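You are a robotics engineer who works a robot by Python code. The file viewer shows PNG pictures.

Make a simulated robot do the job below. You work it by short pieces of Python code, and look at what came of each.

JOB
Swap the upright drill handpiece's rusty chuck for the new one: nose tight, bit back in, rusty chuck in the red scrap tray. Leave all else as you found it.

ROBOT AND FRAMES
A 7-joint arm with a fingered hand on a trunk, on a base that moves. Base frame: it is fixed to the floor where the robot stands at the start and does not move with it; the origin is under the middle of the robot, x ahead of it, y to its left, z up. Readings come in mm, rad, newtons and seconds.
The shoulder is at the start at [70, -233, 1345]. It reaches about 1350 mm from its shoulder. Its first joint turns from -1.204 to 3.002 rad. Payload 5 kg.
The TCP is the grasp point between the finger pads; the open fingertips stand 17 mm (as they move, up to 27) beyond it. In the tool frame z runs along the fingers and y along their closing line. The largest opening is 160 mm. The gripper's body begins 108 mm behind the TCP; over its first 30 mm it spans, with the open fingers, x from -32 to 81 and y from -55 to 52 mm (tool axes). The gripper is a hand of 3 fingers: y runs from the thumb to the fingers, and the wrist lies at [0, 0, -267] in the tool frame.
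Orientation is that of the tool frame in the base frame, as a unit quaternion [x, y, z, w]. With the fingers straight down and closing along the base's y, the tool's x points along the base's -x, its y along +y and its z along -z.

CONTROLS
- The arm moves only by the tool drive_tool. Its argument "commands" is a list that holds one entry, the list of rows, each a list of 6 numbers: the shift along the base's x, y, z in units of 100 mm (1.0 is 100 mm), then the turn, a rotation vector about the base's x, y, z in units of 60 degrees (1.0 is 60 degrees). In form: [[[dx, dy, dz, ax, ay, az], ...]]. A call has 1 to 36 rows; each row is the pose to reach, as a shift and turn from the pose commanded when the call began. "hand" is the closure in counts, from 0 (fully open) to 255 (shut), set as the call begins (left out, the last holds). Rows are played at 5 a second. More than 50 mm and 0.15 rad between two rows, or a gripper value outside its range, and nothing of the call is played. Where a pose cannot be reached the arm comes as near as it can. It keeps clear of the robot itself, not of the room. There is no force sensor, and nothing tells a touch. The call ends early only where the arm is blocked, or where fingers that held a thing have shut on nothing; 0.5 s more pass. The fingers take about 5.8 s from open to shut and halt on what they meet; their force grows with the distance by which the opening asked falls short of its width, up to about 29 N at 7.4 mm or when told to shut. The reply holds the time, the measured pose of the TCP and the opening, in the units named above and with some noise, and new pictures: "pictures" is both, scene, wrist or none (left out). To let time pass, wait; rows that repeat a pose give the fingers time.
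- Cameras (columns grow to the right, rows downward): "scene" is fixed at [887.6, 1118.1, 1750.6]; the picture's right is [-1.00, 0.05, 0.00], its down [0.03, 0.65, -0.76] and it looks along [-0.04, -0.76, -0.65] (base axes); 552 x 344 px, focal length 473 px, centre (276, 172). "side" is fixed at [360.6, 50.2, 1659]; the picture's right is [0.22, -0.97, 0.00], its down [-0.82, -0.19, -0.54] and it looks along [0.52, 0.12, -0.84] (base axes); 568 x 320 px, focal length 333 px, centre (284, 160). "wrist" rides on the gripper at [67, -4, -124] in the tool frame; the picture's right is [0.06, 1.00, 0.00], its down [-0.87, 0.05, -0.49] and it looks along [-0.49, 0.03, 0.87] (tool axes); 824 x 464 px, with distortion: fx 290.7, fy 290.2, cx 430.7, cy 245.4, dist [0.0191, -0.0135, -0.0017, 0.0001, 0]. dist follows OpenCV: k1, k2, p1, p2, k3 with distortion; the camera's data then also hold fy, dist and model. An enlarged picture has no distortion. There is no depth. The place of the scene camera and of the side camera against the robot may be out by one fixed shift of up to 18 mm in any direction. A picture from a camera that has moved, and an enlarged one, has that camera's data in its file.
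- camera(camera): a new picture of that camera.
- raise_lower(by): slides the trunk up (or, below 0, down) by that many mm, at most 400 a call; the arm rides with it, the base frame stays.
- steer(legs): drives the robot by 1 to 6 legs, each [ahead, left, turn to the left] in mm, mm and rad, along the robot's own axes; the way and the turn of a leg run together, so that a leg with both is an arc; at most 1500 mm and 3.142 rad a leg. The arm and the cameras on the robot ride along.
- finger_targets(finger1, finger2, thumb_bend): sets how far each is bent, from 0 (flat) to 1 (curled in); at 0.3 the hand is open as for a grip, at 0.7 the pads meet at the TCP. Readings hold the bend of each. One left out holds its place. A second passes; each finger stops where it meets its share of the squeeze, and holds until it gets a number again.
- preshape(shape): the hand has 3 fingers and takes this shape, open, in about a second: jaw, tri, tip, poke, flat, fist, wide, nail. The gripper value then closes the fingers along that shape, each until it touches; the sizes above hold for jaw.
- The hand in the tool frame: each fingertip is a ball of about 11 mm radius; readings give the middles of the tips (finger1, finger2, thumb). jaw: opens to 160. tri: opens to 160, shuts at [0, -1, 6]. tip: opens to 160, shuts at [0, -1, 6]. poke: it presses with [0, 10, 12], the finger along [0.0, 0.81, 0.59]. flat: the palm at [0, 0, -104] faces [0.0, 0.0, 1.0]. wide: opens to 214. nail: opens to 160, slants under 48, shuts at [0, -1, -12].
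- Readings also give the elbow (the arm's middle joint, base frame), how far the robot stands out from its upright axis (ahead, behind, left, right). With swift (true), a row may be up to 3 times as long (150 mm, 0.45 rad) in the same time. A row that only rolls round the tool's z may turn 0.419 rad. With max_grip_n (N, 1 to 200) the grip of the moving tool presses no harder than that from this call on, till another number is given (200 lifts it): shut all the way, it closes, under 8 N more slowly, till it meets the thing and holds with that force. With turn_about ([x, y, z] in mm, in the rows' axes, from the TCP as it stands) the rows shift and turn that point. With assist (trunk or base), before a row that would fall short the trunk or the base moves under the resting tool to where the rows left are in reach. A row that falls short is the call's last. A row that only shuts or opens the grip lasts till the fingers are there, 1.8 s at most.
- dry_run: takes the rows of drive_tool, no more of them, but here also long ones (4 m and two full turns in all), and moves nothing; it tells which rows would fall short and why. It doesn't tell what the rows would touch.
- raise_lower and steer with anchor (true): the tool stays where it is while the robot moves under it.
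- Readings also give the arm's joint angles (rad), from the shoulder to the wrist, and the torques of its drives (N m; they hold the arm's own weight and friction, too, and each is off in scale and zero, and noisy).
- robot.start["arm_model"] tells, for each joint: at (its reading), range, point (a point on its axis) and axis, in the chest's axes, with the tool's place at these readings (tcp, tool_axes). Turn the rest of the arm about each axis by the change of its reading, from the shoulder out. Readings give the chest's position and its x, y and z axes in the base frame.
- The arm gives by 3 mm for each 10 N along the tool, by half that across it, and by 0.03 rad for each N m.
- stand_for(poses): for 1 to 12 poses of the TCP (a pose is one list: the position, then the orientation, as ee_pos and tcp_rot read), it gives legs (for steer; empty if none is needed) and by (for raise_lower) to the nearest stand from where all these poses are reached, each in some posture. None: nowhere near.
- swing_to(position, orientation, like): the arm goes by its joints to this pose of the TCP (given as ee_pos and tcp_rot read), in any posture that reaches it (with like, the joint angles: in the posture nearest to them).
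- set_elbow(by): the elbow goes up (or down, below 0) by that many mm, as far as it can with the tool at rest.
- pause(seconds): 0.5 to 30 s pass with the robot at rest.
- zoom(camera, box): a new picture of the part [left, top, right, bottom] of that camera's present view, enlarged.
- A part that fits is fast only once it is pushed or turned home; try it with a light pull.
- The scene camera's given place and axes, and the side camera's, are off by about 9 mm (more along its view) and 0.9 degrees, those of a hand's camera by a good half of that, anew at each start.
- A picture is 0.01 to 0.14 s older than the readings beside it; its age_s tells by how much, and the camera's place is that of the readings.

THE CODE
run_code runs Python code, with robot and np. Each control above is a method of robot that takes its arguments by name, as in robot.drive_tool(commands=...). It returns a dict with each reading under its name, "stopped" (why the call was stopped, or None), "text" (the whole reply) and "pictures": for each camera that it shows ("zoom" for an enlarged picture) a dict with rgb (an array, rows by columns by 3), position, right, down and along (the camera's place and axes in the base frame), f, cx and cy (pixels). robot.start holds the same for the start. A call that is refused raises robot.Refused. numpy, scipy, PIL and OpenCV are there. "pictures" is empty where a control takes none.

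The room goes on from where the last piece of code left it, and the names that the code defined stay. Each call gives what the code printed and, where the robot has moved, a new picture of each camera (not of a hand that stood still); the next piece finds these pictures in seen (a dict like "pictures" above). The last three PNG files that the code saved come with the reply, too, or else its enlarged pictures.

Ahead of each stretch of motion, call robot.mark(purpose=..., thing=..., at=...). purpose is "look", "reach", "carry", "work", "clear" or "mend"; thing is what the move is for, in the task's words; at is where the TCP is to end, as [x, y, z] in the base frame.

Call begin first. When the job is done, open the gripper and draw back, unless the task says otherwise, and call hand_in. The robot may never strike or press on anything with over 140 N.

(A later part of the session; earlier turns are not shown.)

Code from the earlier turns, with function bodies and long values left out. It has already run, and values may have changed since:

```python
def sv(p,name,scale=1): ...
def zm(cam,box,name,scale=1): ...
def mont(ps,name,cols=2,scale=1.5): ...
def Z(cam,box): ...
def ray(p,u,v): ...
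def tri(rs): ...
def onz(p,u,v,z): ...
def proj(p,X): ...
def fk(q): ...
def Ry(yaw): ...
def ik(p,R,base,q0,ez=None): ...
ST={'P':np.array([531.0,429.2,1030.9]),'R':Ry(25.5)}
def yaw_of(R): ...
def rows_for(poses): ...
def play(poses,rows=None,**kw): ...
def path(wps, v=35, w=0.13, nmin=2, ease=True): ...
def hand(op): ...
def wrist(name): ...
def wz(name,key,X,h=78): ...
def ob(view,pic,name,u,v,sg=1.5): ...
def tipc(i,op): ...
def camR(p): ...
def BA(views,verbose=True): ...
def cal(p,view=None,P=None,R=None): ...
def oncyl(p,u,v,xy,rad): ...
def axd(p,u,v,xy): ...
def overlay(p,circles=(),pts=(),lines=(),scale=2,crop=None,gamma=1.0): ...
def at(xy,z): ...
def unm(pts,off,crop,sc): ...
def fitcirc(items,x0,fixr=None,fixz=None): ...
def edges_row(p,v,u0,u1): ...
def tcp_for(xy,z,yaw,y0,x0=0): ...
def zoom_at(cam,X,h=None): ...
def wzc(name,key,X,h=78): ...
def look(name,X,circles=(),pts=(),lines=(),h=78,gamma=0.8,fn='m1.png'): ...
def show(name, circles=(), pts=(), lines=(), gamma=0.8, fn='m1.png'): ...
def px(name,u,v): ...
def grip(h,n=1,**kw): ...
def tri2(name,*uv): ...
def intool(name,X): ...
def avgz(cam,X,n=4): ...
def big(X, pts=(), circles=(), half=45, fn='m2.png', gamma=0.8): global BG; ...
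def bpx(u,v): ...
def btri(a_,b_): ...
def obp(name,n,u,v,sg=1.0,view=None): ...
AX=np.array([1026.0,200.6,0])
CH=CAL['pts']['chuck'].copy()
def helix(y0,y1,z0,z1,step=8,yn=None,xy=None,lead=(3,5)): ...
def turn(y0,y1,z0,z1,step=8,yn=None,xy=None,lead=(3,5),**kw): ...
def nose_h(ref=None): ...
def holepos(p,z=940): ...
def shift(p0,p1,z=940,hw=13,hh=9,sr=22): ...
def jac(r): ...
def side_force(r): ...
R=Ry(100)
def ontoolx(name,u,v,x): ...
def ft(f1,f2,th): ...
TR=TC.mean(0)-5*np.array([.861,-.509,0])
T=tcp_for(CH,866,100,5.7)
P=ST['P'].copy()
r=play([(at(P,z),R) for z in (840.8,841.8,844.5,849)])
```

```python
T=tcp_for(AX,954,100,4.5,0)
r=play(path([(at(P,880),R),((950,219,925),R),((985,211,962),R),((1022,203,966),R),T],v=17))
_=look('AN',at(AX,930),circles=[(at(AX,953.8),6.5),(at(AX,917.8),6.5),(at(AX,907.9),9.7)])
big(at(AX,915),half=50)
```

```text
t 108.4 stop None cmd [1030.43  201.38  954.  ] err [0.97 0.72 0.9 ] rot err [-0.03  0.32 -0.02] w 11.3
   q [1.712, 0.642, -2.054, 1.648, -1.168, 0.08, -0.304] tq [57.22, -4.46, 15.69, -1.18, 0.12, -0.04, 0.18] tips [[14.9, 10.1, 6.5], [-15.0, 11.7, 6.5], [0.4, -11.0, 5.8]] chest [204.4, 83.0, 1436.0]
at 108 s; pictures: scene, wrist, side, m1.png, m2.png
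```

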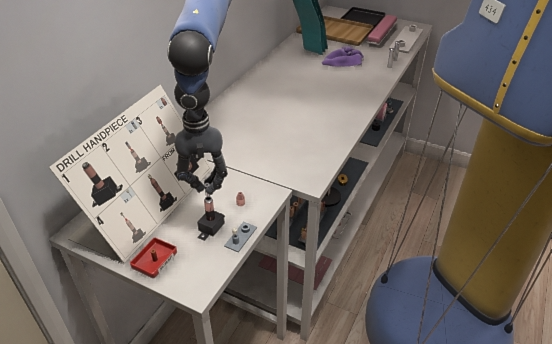

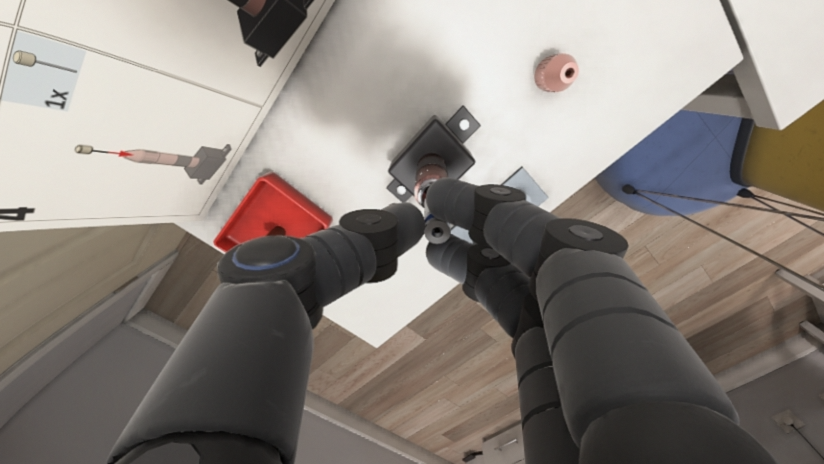

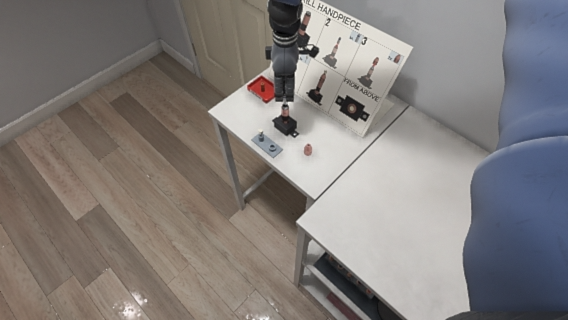

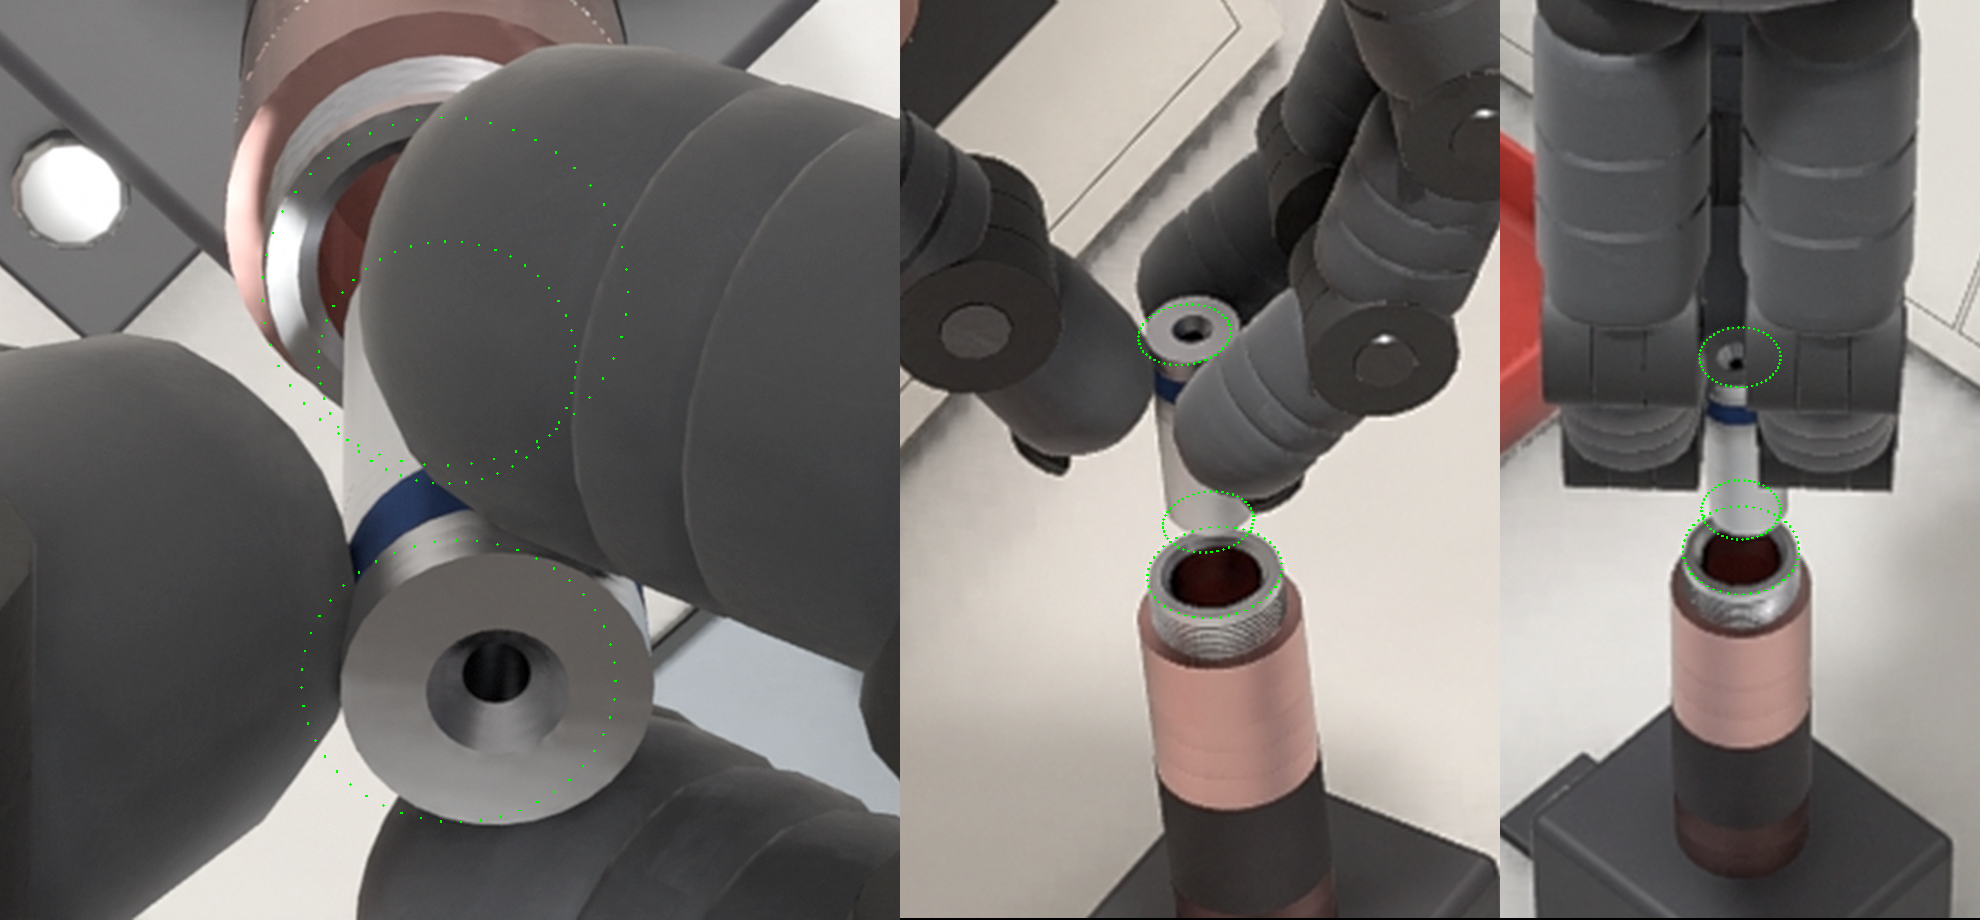

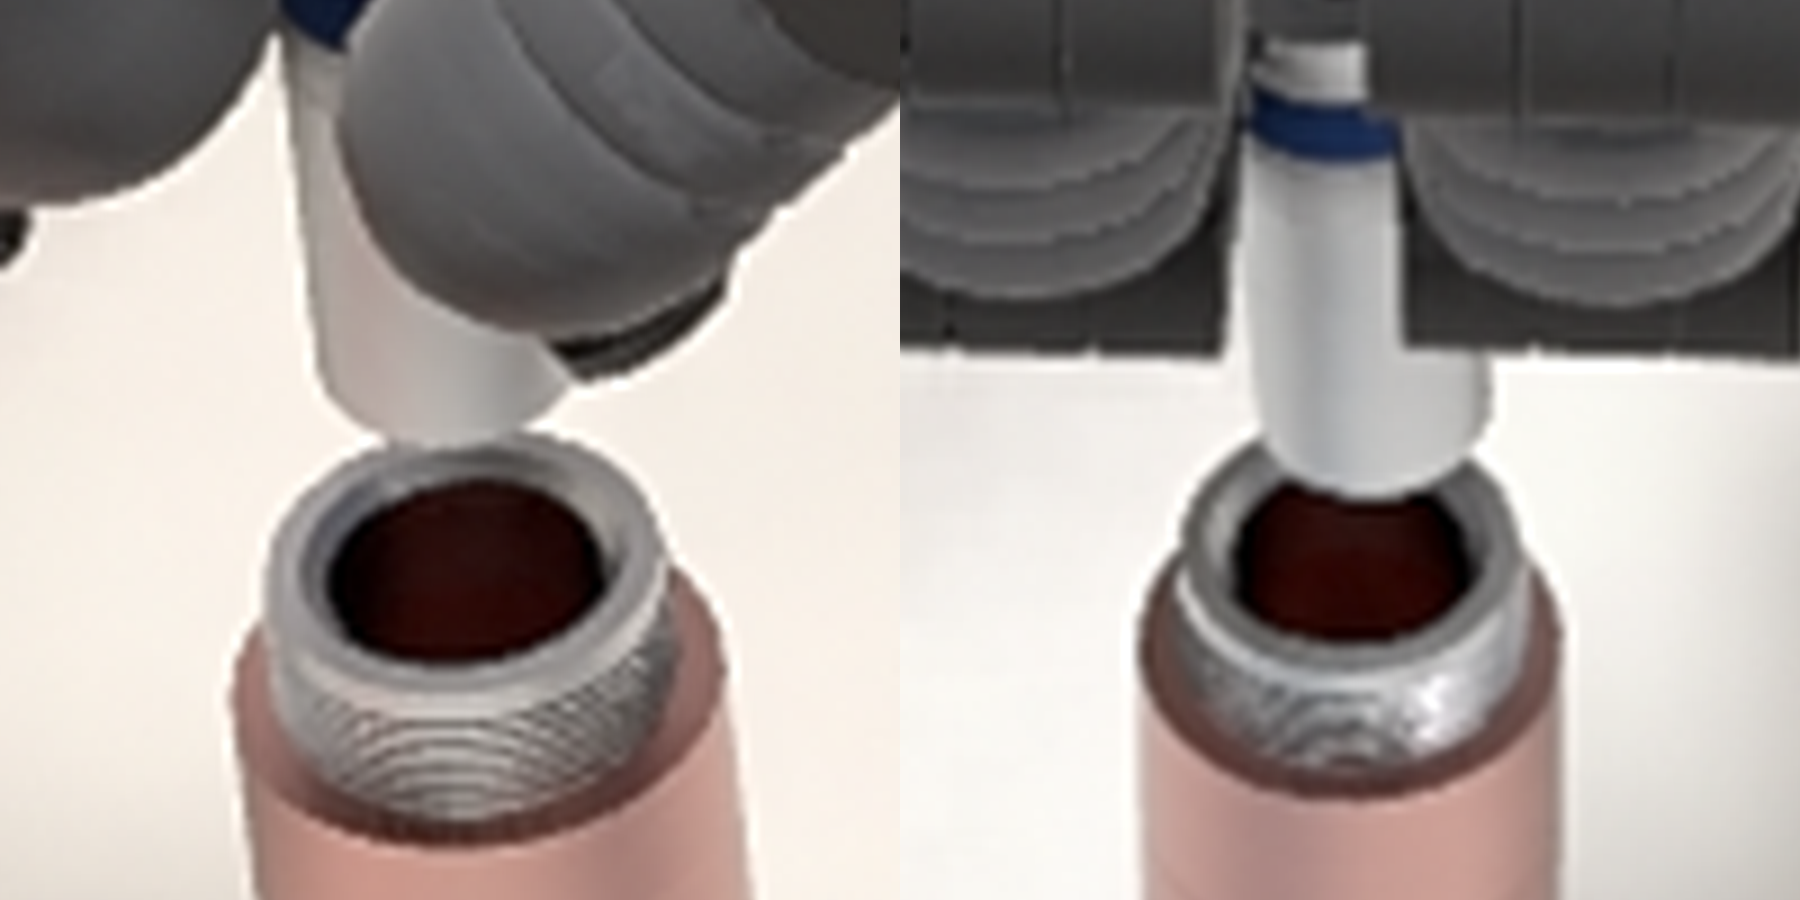

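```python
bt,e=btri((453,353),(1373,404));bo,e2=btri((468,562),(1353,545));tp,e3=tri2('AN',(1191,327),(1734,357));print(bt,e,bo,e2,tp,e3)
P0=ST['P'][:2]+(bo-bt)[:2];P1=ST['P'][:2]+(bo-tp)[:2];print(P0,P1)
zs=[951,947,944,941,938,934,930,927,925.5]
ps=[]
for z in zs:
    t=np.clip((942-z)/16,0,1)*0.8;ps.append((at(P0+(P1-P0)*t,z),R))
r=play(ps[:5]);print(side_force(r))
_=look('AO',at(AX,925),circles=[(at(AX,938.5),6.5),(at(AX,907.9),9.7)])
```

```text
[1025.35  199.11  919.86] [0.03, 0.03] [1025.78  200.42  907.46] [0.06, 0.06] [1024.7   201.13  955.4 ] [0.27, 0.27]
[1030.86  202.69] [1031.51  200.67]
t 109.7 stop None cmd [1030.99  202.29  938.  ] err [-0.79  0.41 -0.2 ] rot err [-0.01  0.16 -0.18] w 11.3
   q [1.689, 0.637, -2.056, 1.635, -1.152, 0.065, -0.309] tq [56.27, -3.15, 15.42, -0.44, 0.18, -0.18, 0.03] tips [[14.9, 10.1, 6.5], [-15.0, 11.7, 6.5], [0.4, -11.0, 5.8]] chest [204.4, 83.0, 1436.0]
[0.38 0.  ]
at 110 s; pictures: scene, wrist, side, m1.png
```

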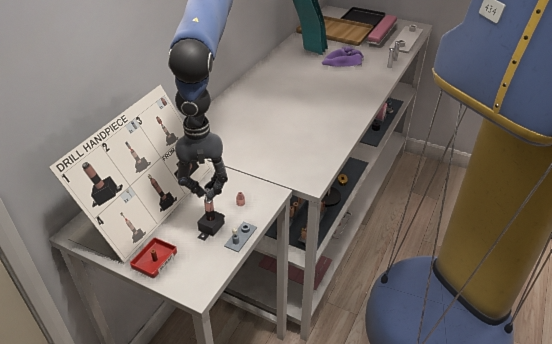

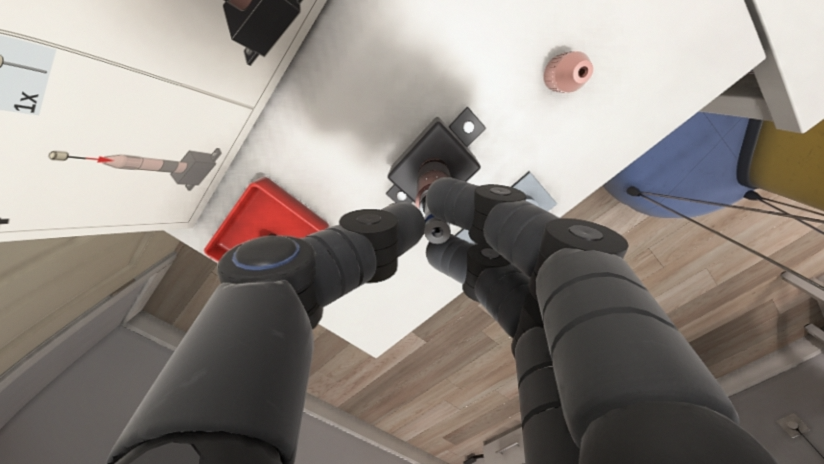

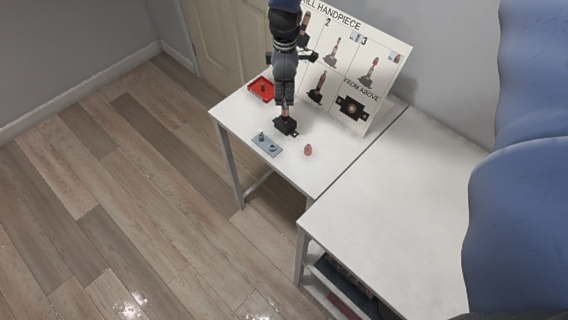

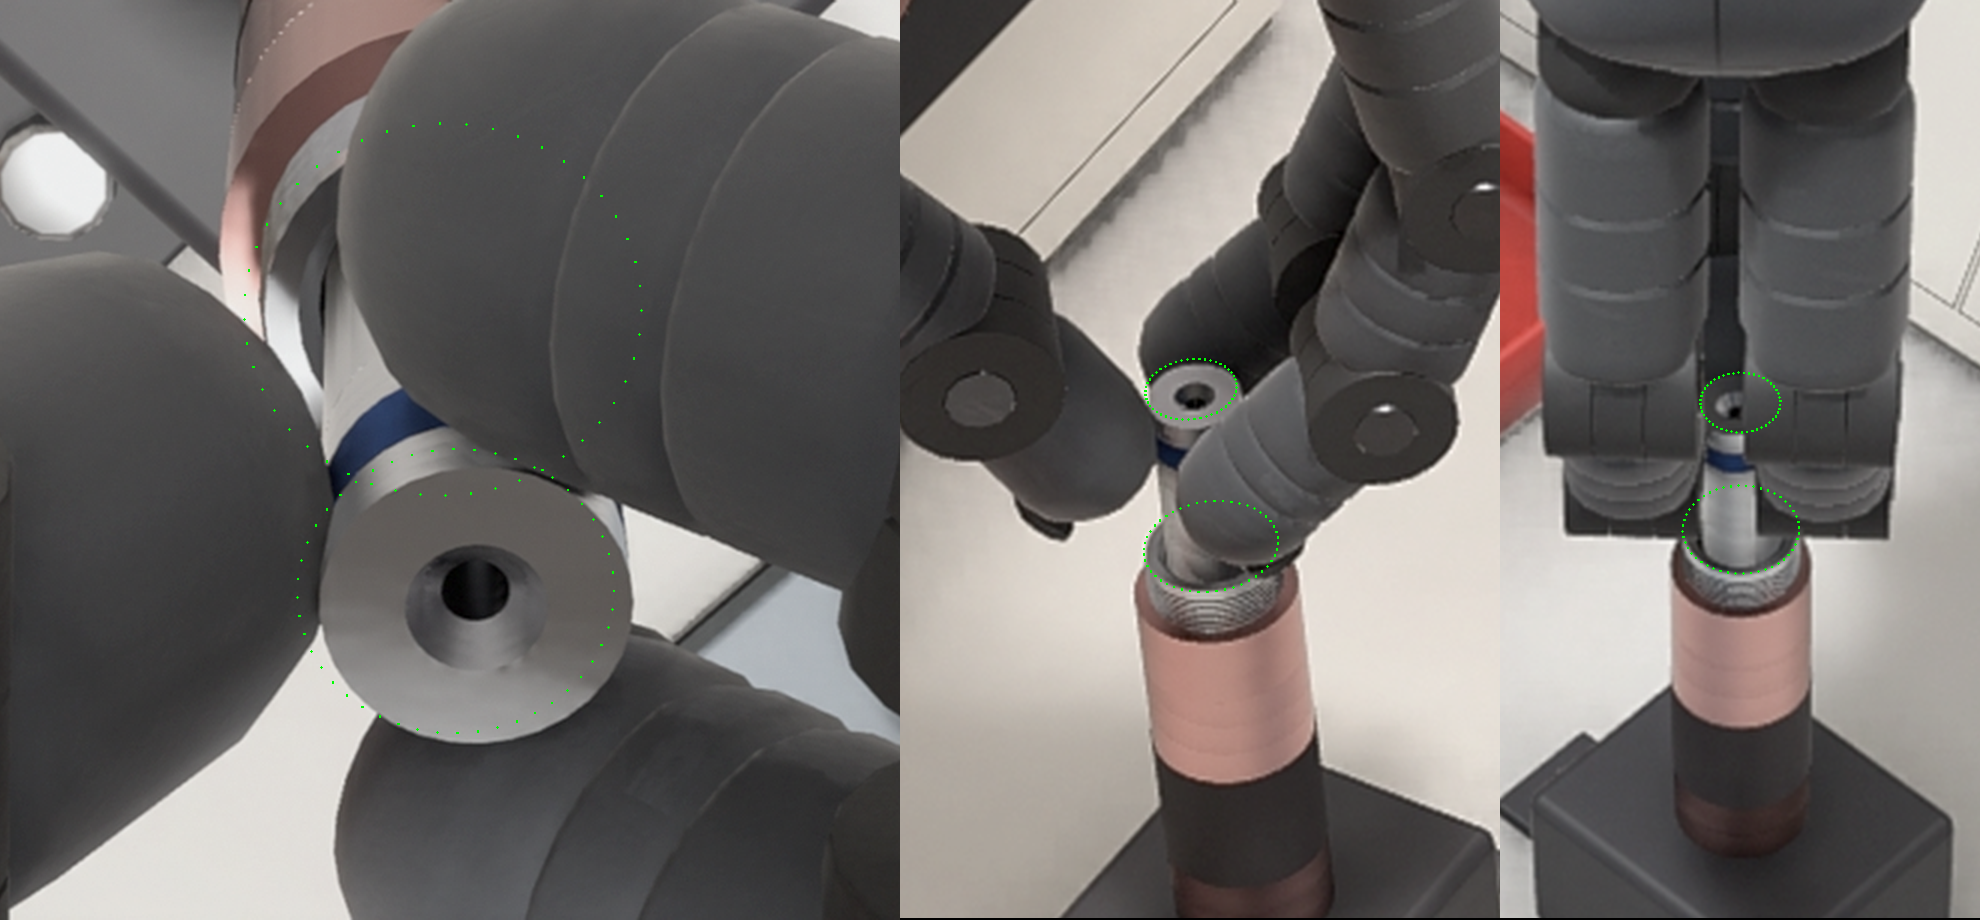

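```python
r=play(ps[5:8]+[(at(ps[8][0],924.2),R)]);print(side_force(r))
robot.mark(purpose='clear',thing='new chuck',at=[1031,201,955])
r=grip(hand(18))
_=look('AP',at(AX,918),circles=[(at(AX,923.7),6.5),(at(AX,900),12)])
```

```text
t 111.0 stop None cmd [1031.38  201.08  924.2 ] err [-0.18  0.92  2.4 ] rot err [ 0.13  0.34 -0.02] w 12.6
   q [1.674, 0.634, -2.058, 1.623, -1.141, 0.059, -0.319] tq [52.38, -4.93, 13.64, -3.11, 0.79, -0.6, 0.11] tips [[14.8, 10.9, 6.2], [-14.4, 11.2, 6.9], [0.0, -12.2, 4.8]] chest [203.4, 82.7, 1436.1]
[2.18 1.45]
t 112.3 stop None cmd [1031.38  201.08  924.2 ] err [-0.58  0.82  0.2 ] rot err [-0.01  0.16 -0.18] w 19.1
   q [1.672, 0.634, -2.059, 1.625, -1.14, 0.054, -0.316] tq [56.0, -4.88, 15.07, -1.53, 0.14, -0.14, 0.06] tips [[15.0, 21.7, 5.7], [-14.9, 20.4, 5.6], [0.2, -20.8, 5.1]] chest [204.2, 83.0, 1436.0]
at 112 s; pictures: scene, wrist, side, m1.png
```

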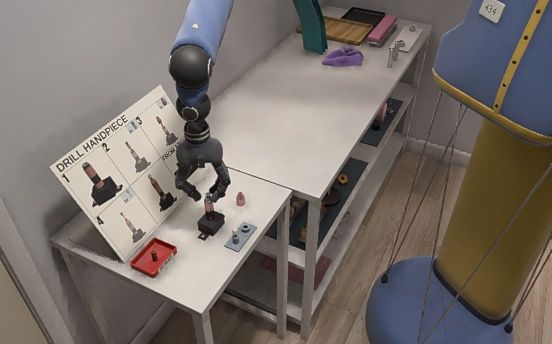

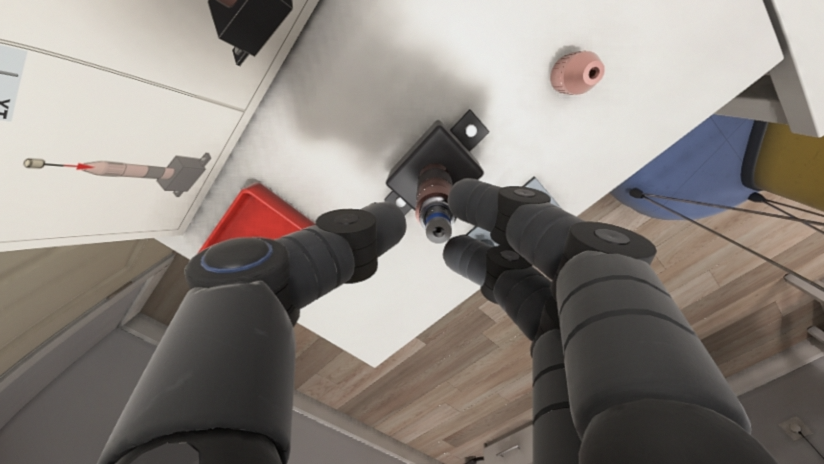

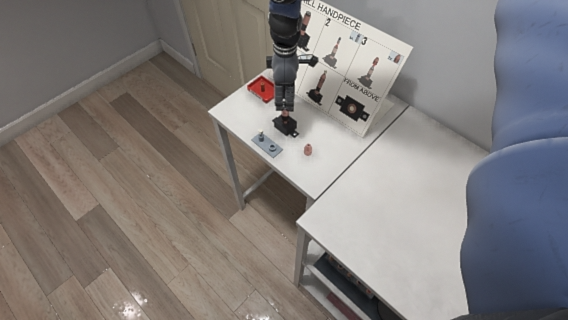

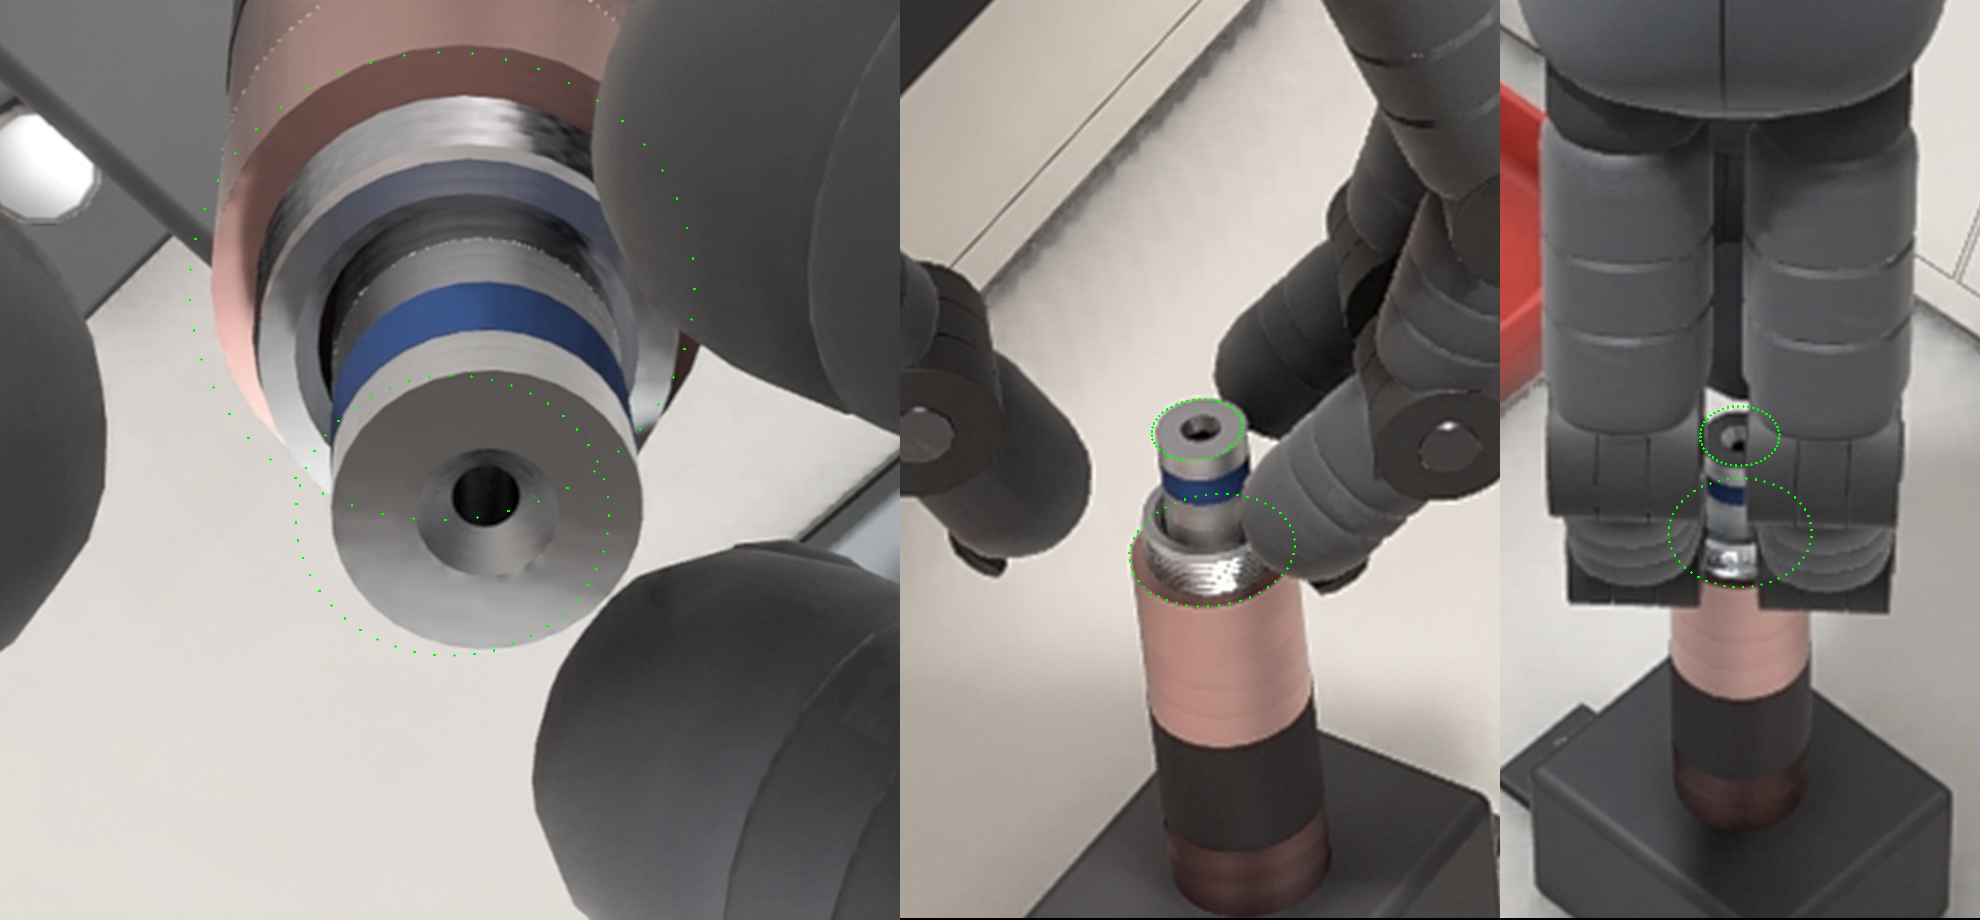

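```python
NSn=np.array([945.15,110.0,0])
T=tcp_for(NSn,850,112,3.2)
robot.mark(purpose='reach',thing='nose',at=[float(T[0][0]),float(T[0][1]),820.5])
r=play(path([(at(ST['P'],950),R),((1003,168,957),Ry(104)),((960,124,918),Ry(110)),(at(T[0],880),Ry(112)),T],v=24),hand=hand(34))
_=look('AQ',at(NSn,830),circles=[(at(NSn,839.7),6.5),(at(NSn,824.4),12.55)])
```

```text
t 115.0 stop None cmd [948.12 111.2  850.  ] err [ 0.18  2.7  -1.1 ] rot err [-0.13  0.22 -0.24] w 34.2
   q [1.609, 0.773, -2.136, 1.838, -1.044, -0.113, -0.482] tq [49.24, -2.67, 14.02, 1.06, 0.29, -0.17, 0.11] tips [[15.2, 28.5, 5.7], [-15.4, 27.1, 6.1], [0.1, -29.1, 5.7]] chest [203.5, 81.2, 1435.3]
at 115 s; pictures: scene, wrist, side, m1.png
```

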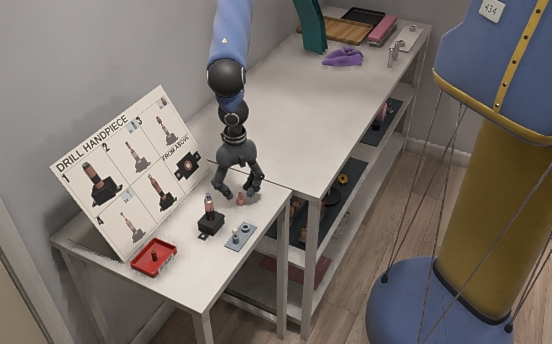

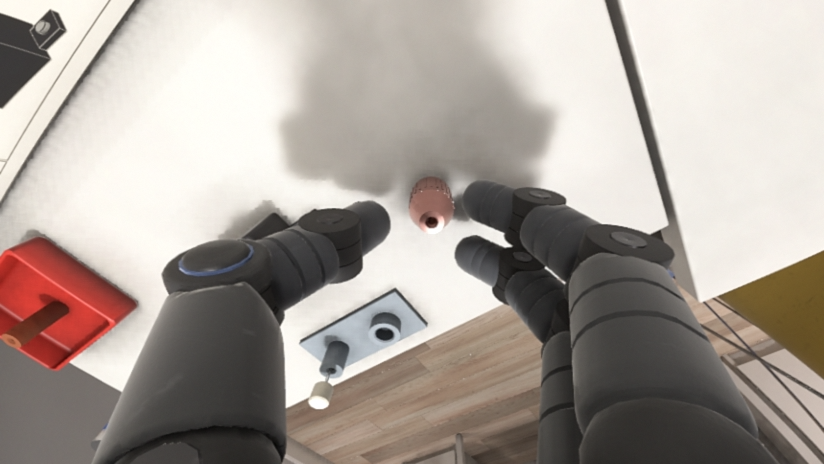

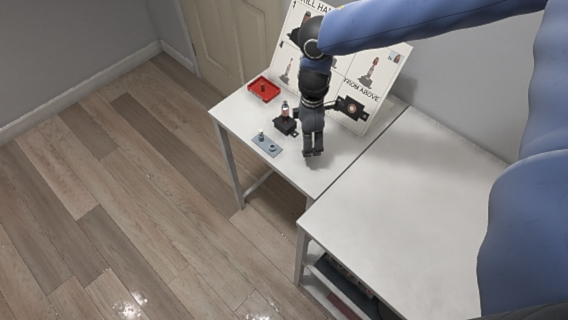

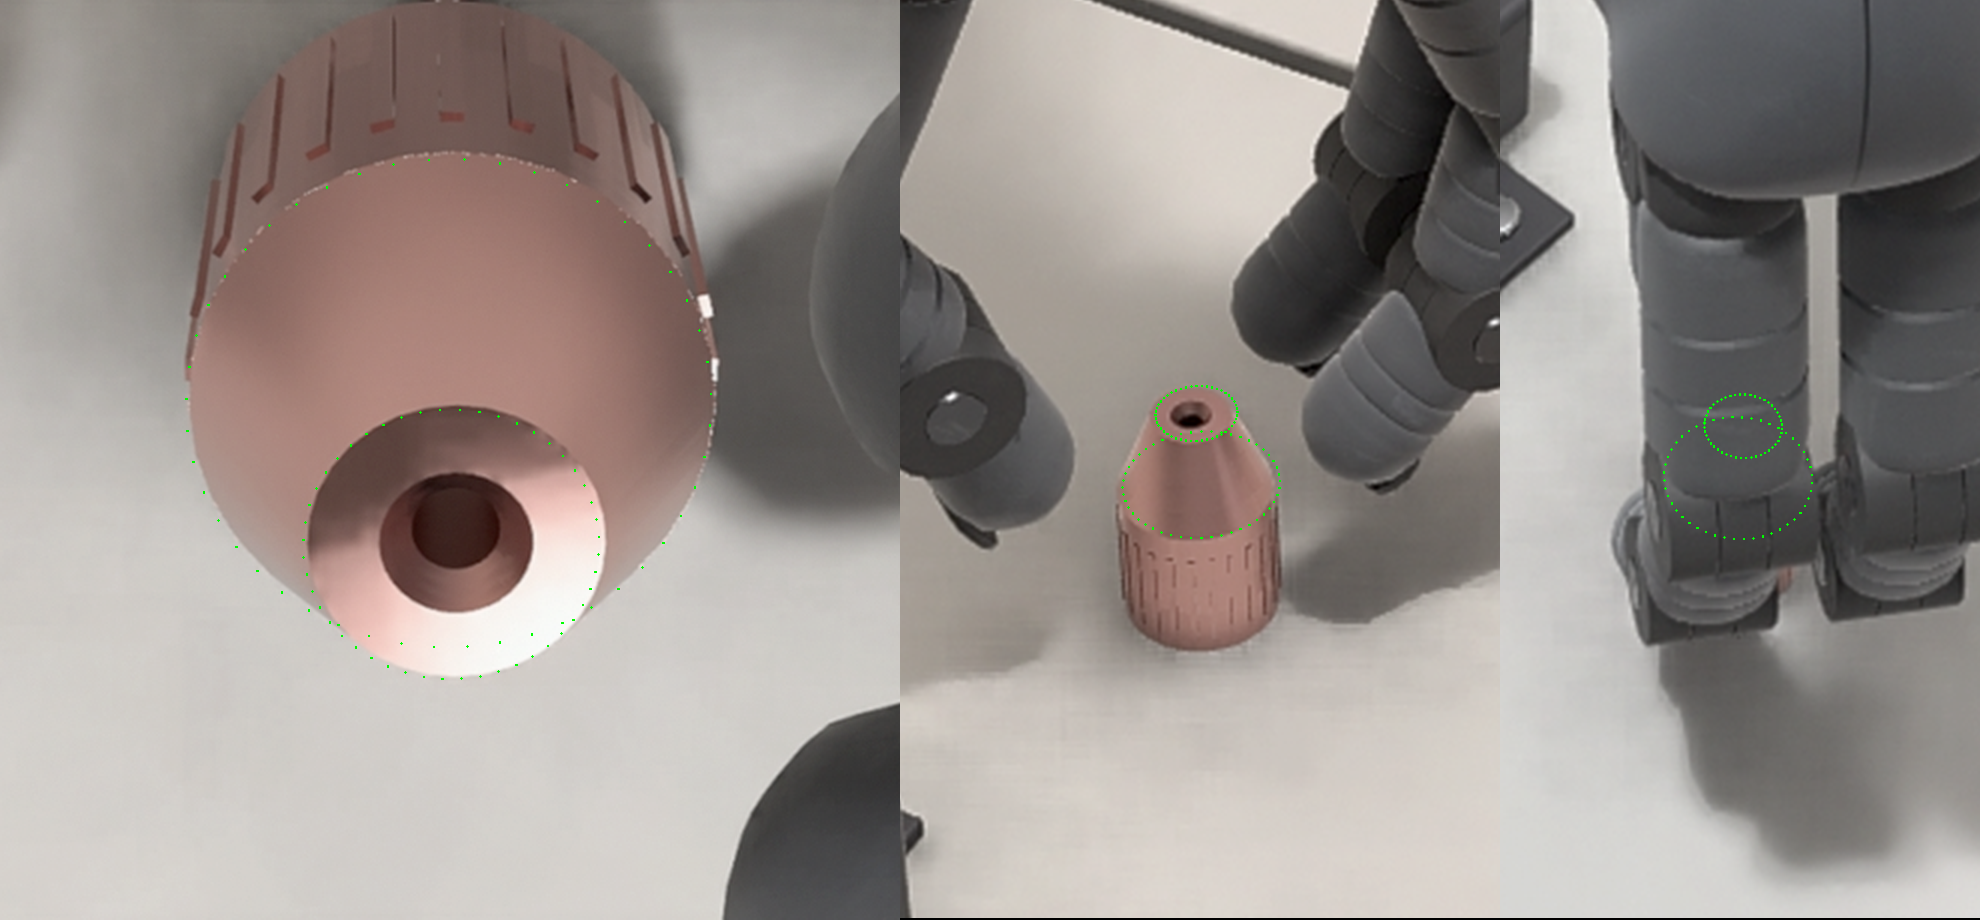

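```python
r=play(path([tcp_for(NSn,821,112,3.3)],v=11))
r=grip(255,max_grip_n=12)
_=look('AR',at(NSn,820),circles=[(at(NSn,839.7),6.5),(at(NSn,824.4),12.55),(at(NSn,800),12.5)],h=90)
```

```text
t 116.2 stop None cmd [948.21 111.24 821.  ] err [-1.11  0.06 -0.2 ] rot err [-0.13  0.22 -0.24] w 34.2
   q [1.593, 0.759, -2.168, 1.819, -1.004, -0.122, -0.489] tq [49.66, -2.43, 14.37, 2.07, 0.23, -0.09, 0.11] tips [[15.2, 28.5, 5.7], [-15.4, 27.1, 6.1], [0.1, -29.1, 5.7]] chest [205.0, 81.3, 1429.8]
t 117.8 stop None cmd [948.21 111.24 821.  ] err [-1.01  0.26  0.2 ] rot err [-0.09  0.06 -0.24] w 14.1
   q [1.593, 0.759, -2.168, 1.819, -1.004, -0.122, -0.489] tq [49.15, -3.41, 13.88, 1.21, 0.13, -0.06, 0.09] tips [[14.8, 16.9, 5.7], [-14.9, 18.0, 5.8], [0.3, -19.7, 4.5]] chest [204.9, 81.3, 1429.8]
at 118 s; pictures: scene, wrist, side, m1.png
```

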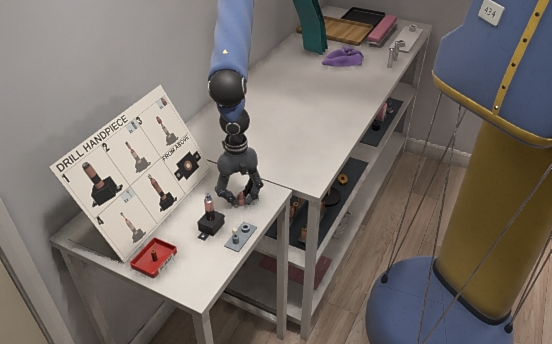

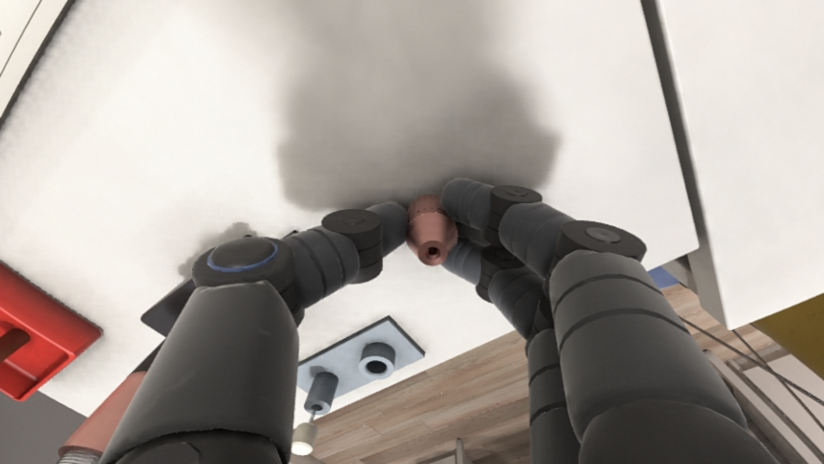

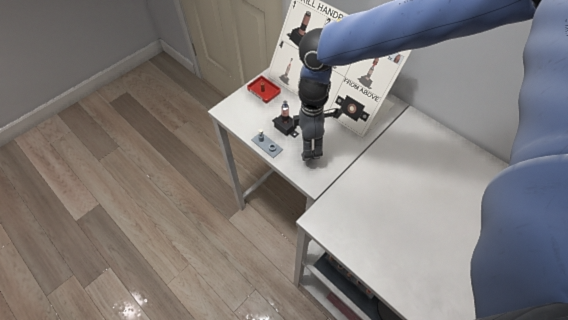

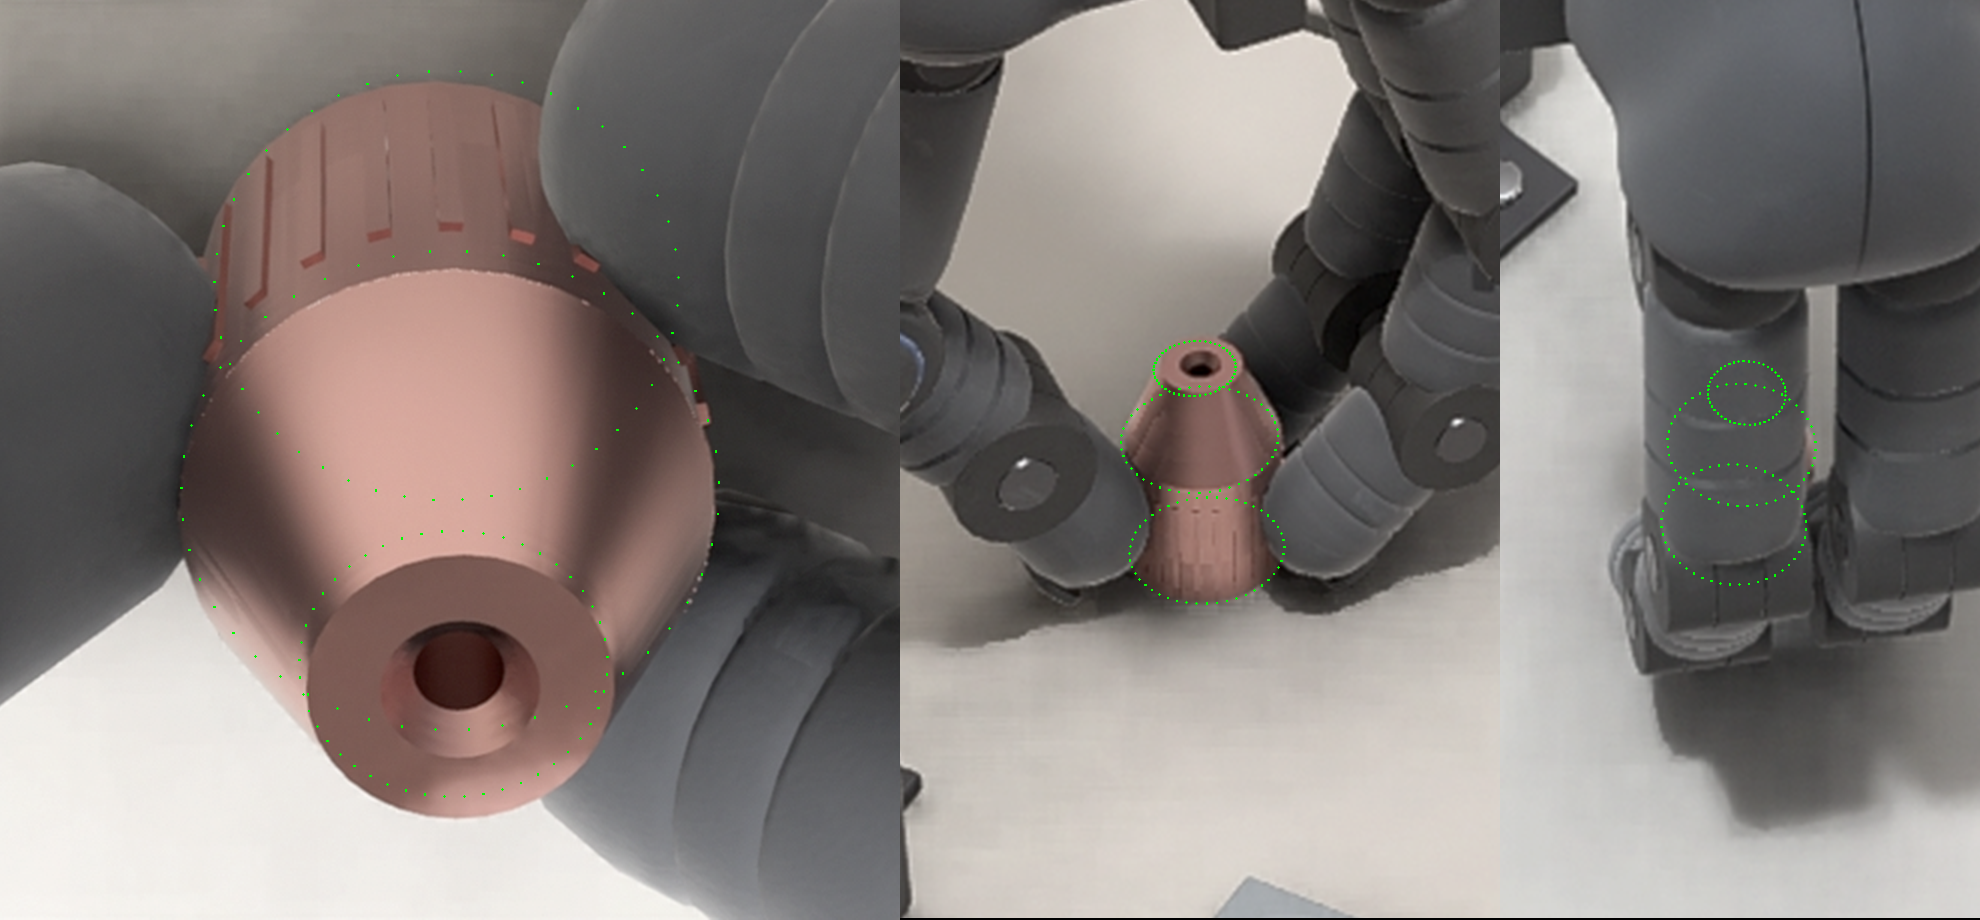

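```python
T=tcp_for(AX,946,100,3.4,0)
robot.mark(purpose='carry',thing='nose',at=[float(T[0][0]),float(T[0][1]),923])
r=play(path([(at(ST['P'],850),Ry(112)),((962,125,915),Ry(108)),((998,165,962),Ry(102)),((1024,195,966),R),T],v=22))
_=look('AS',at(AX,930),circles=[(at(AX,966),6.5),(at(AX,926),12.5),(at(AX,900),12)],h=90)
```

```text
t 120.7 stop None cmd [1029.35  201.19  946.  ] err [-1.05  2.91  0.3 ] rot err [-0.01  0.16  0.07] w 14.2
   q [1.721, 0.637, -2.068, 1.655, -1.155, 0.084, -0.298] tq [56.29, -4.24, 15.57, -1.61, 0.19, -0.23, 0.14] tips [[14.8, 16.9, 5.7], [-14.9, 18.0, 5.8], [0.3, -19.7, 4.5]] chest [203.5, 82.1, 1426.8]
at 121 s; pictures: scene, wrist, side, m1.png
```

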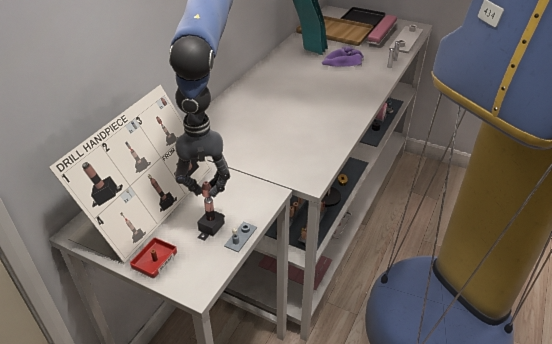

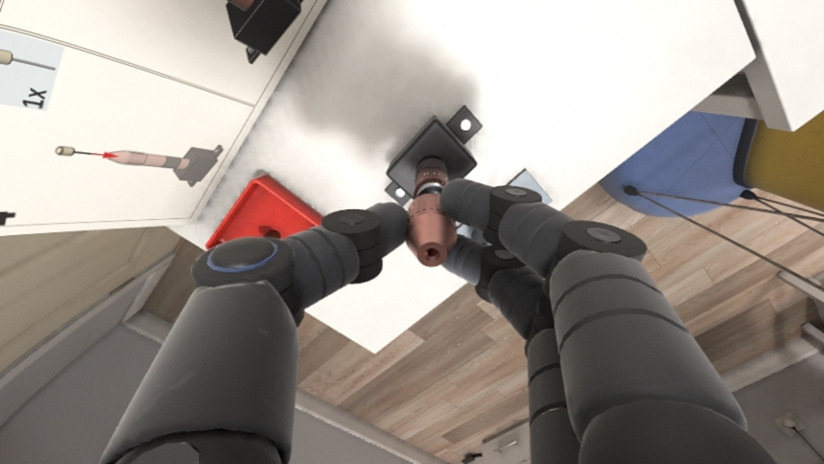

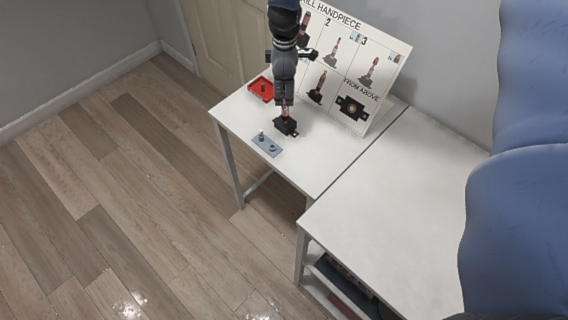

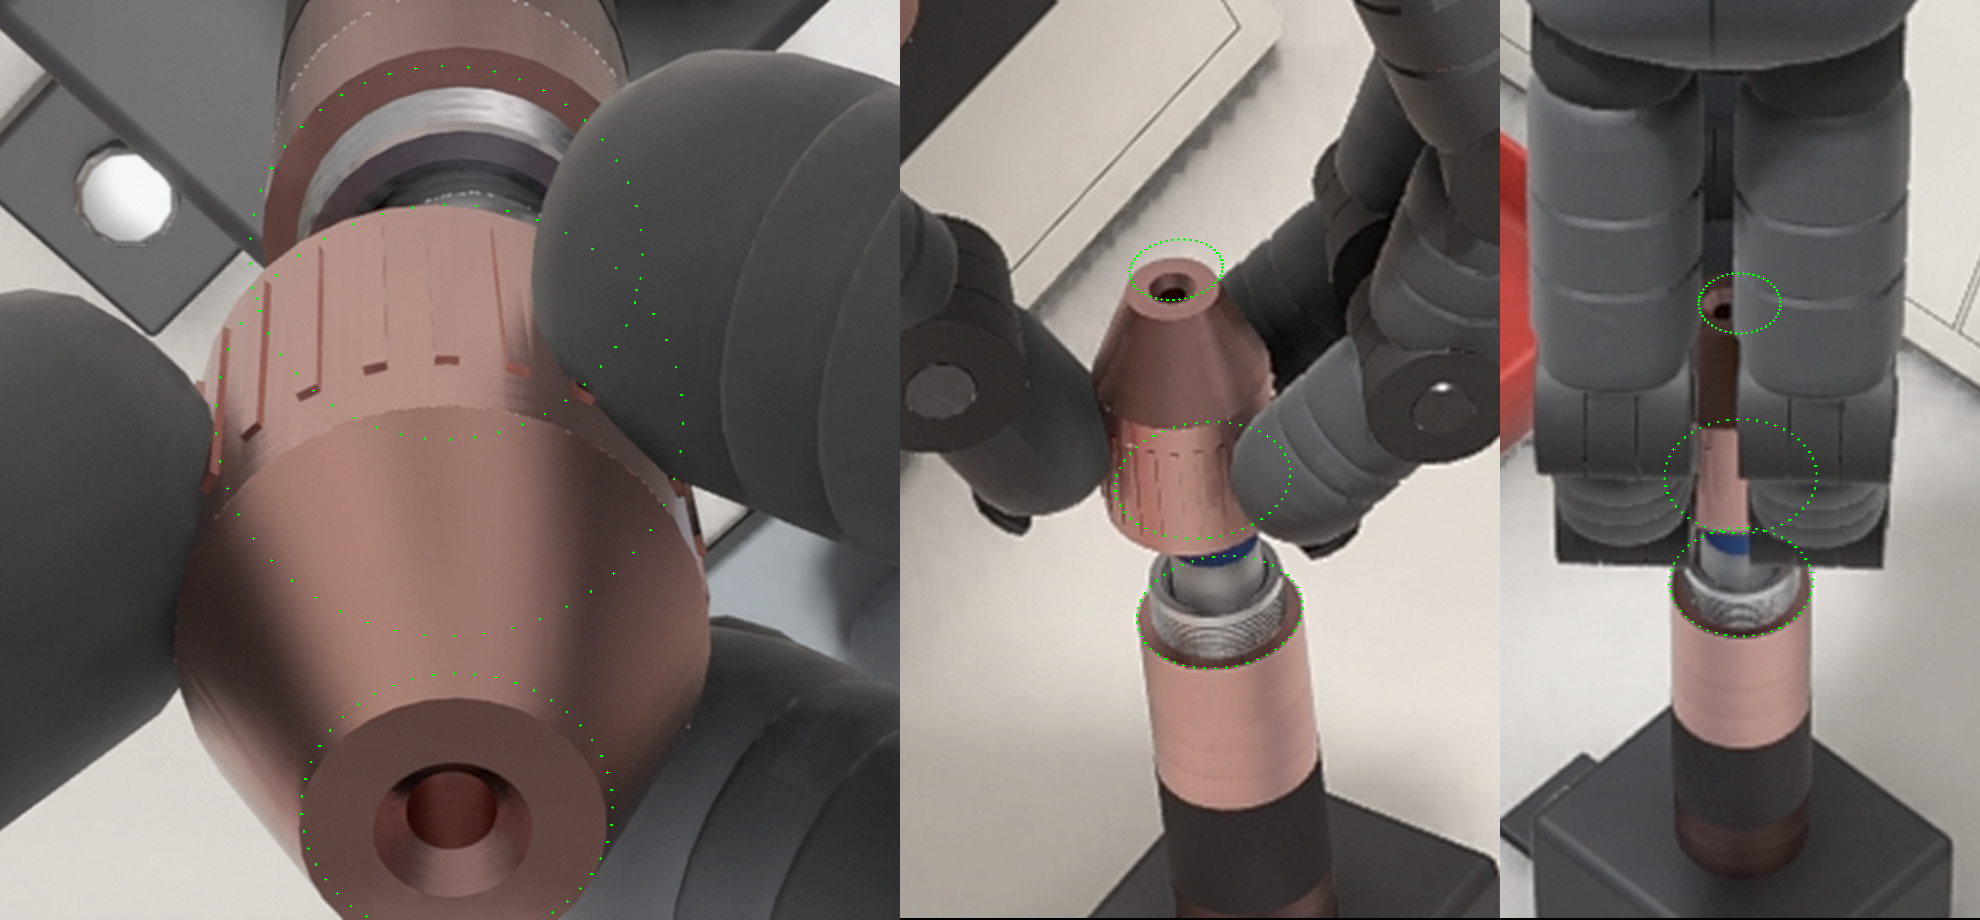

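```python
tp,e=tri2('AS',(1172,289),(1722,304));print('top',tp,e)
def rimfit(name,pts,x0,rad,fixz=None,dP=None):
    items=[]
    for u,v in pts:
        p,uu,vv=px(name,u,v)
        if u<900 and dP is not None: p=dict(p);p['position']=p['position']+dP
        items.append((p,[(uu,vv)]))
    return fitcirc(items,list(x0)+[rad],fixr=rad,fixz=fixz)
bd,e=rimfit('AS',[(264,230),(280,160),(330,90),(400,52),(460,45),(520,55),(590,92)],at(AX,900),12,fixz=900);print('body in wrist',bd,e)
dP=at(AX,0)-at(bd,0);print('dP',dP)
print('top in wrist',onz(*px('AS',452,834),tp[2])+dP)
print('bottom, wrist',rimfit('AS',[(205,370),(232,300),(290,243),(360,213),(435,205),(500,213),(540,227)],at(AX,926),12.5,fixz=tp[2]-40,dP=dP))
print('bottom, room',rimfit('AS',[(1108,512),(1125,535),(1150,549),(1185,555),(1220,550),(1250,536),(1725,532),(1705,529)],at(AX,926),12.5,fixz=tp[2]-40))
print('shoulder, wrist',rimfit('AS',[(176,650),(222,516),(320,430),(440,405),(560,432),(660,503),(710,640)],at(AX,950),12.55,fixz=tp[2]-15.3,dP=dP))
big(at(AX,920),half=50)
```

```text
top [1026.46  203.53  964.85] [0.1, 0.1]
body in wrist [1025.5   199.16  900.     12.  ] 0.07
dP [0.5  1.44 0.  ]
top in wrist [1026.26  203.87  964.85]
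bottom, wrist (array([1027.49,  202.59,  924.85,   12.5 ]), 0.08)
bottom, room (array([1027.04,  202.55,  924.85,   12.5 ]), 0.11)
shoulder, wrist (array([1026.66,  203.4 ,  949.55,   12.55]), 0.08)
at 121 s; pictures: m2.png
```

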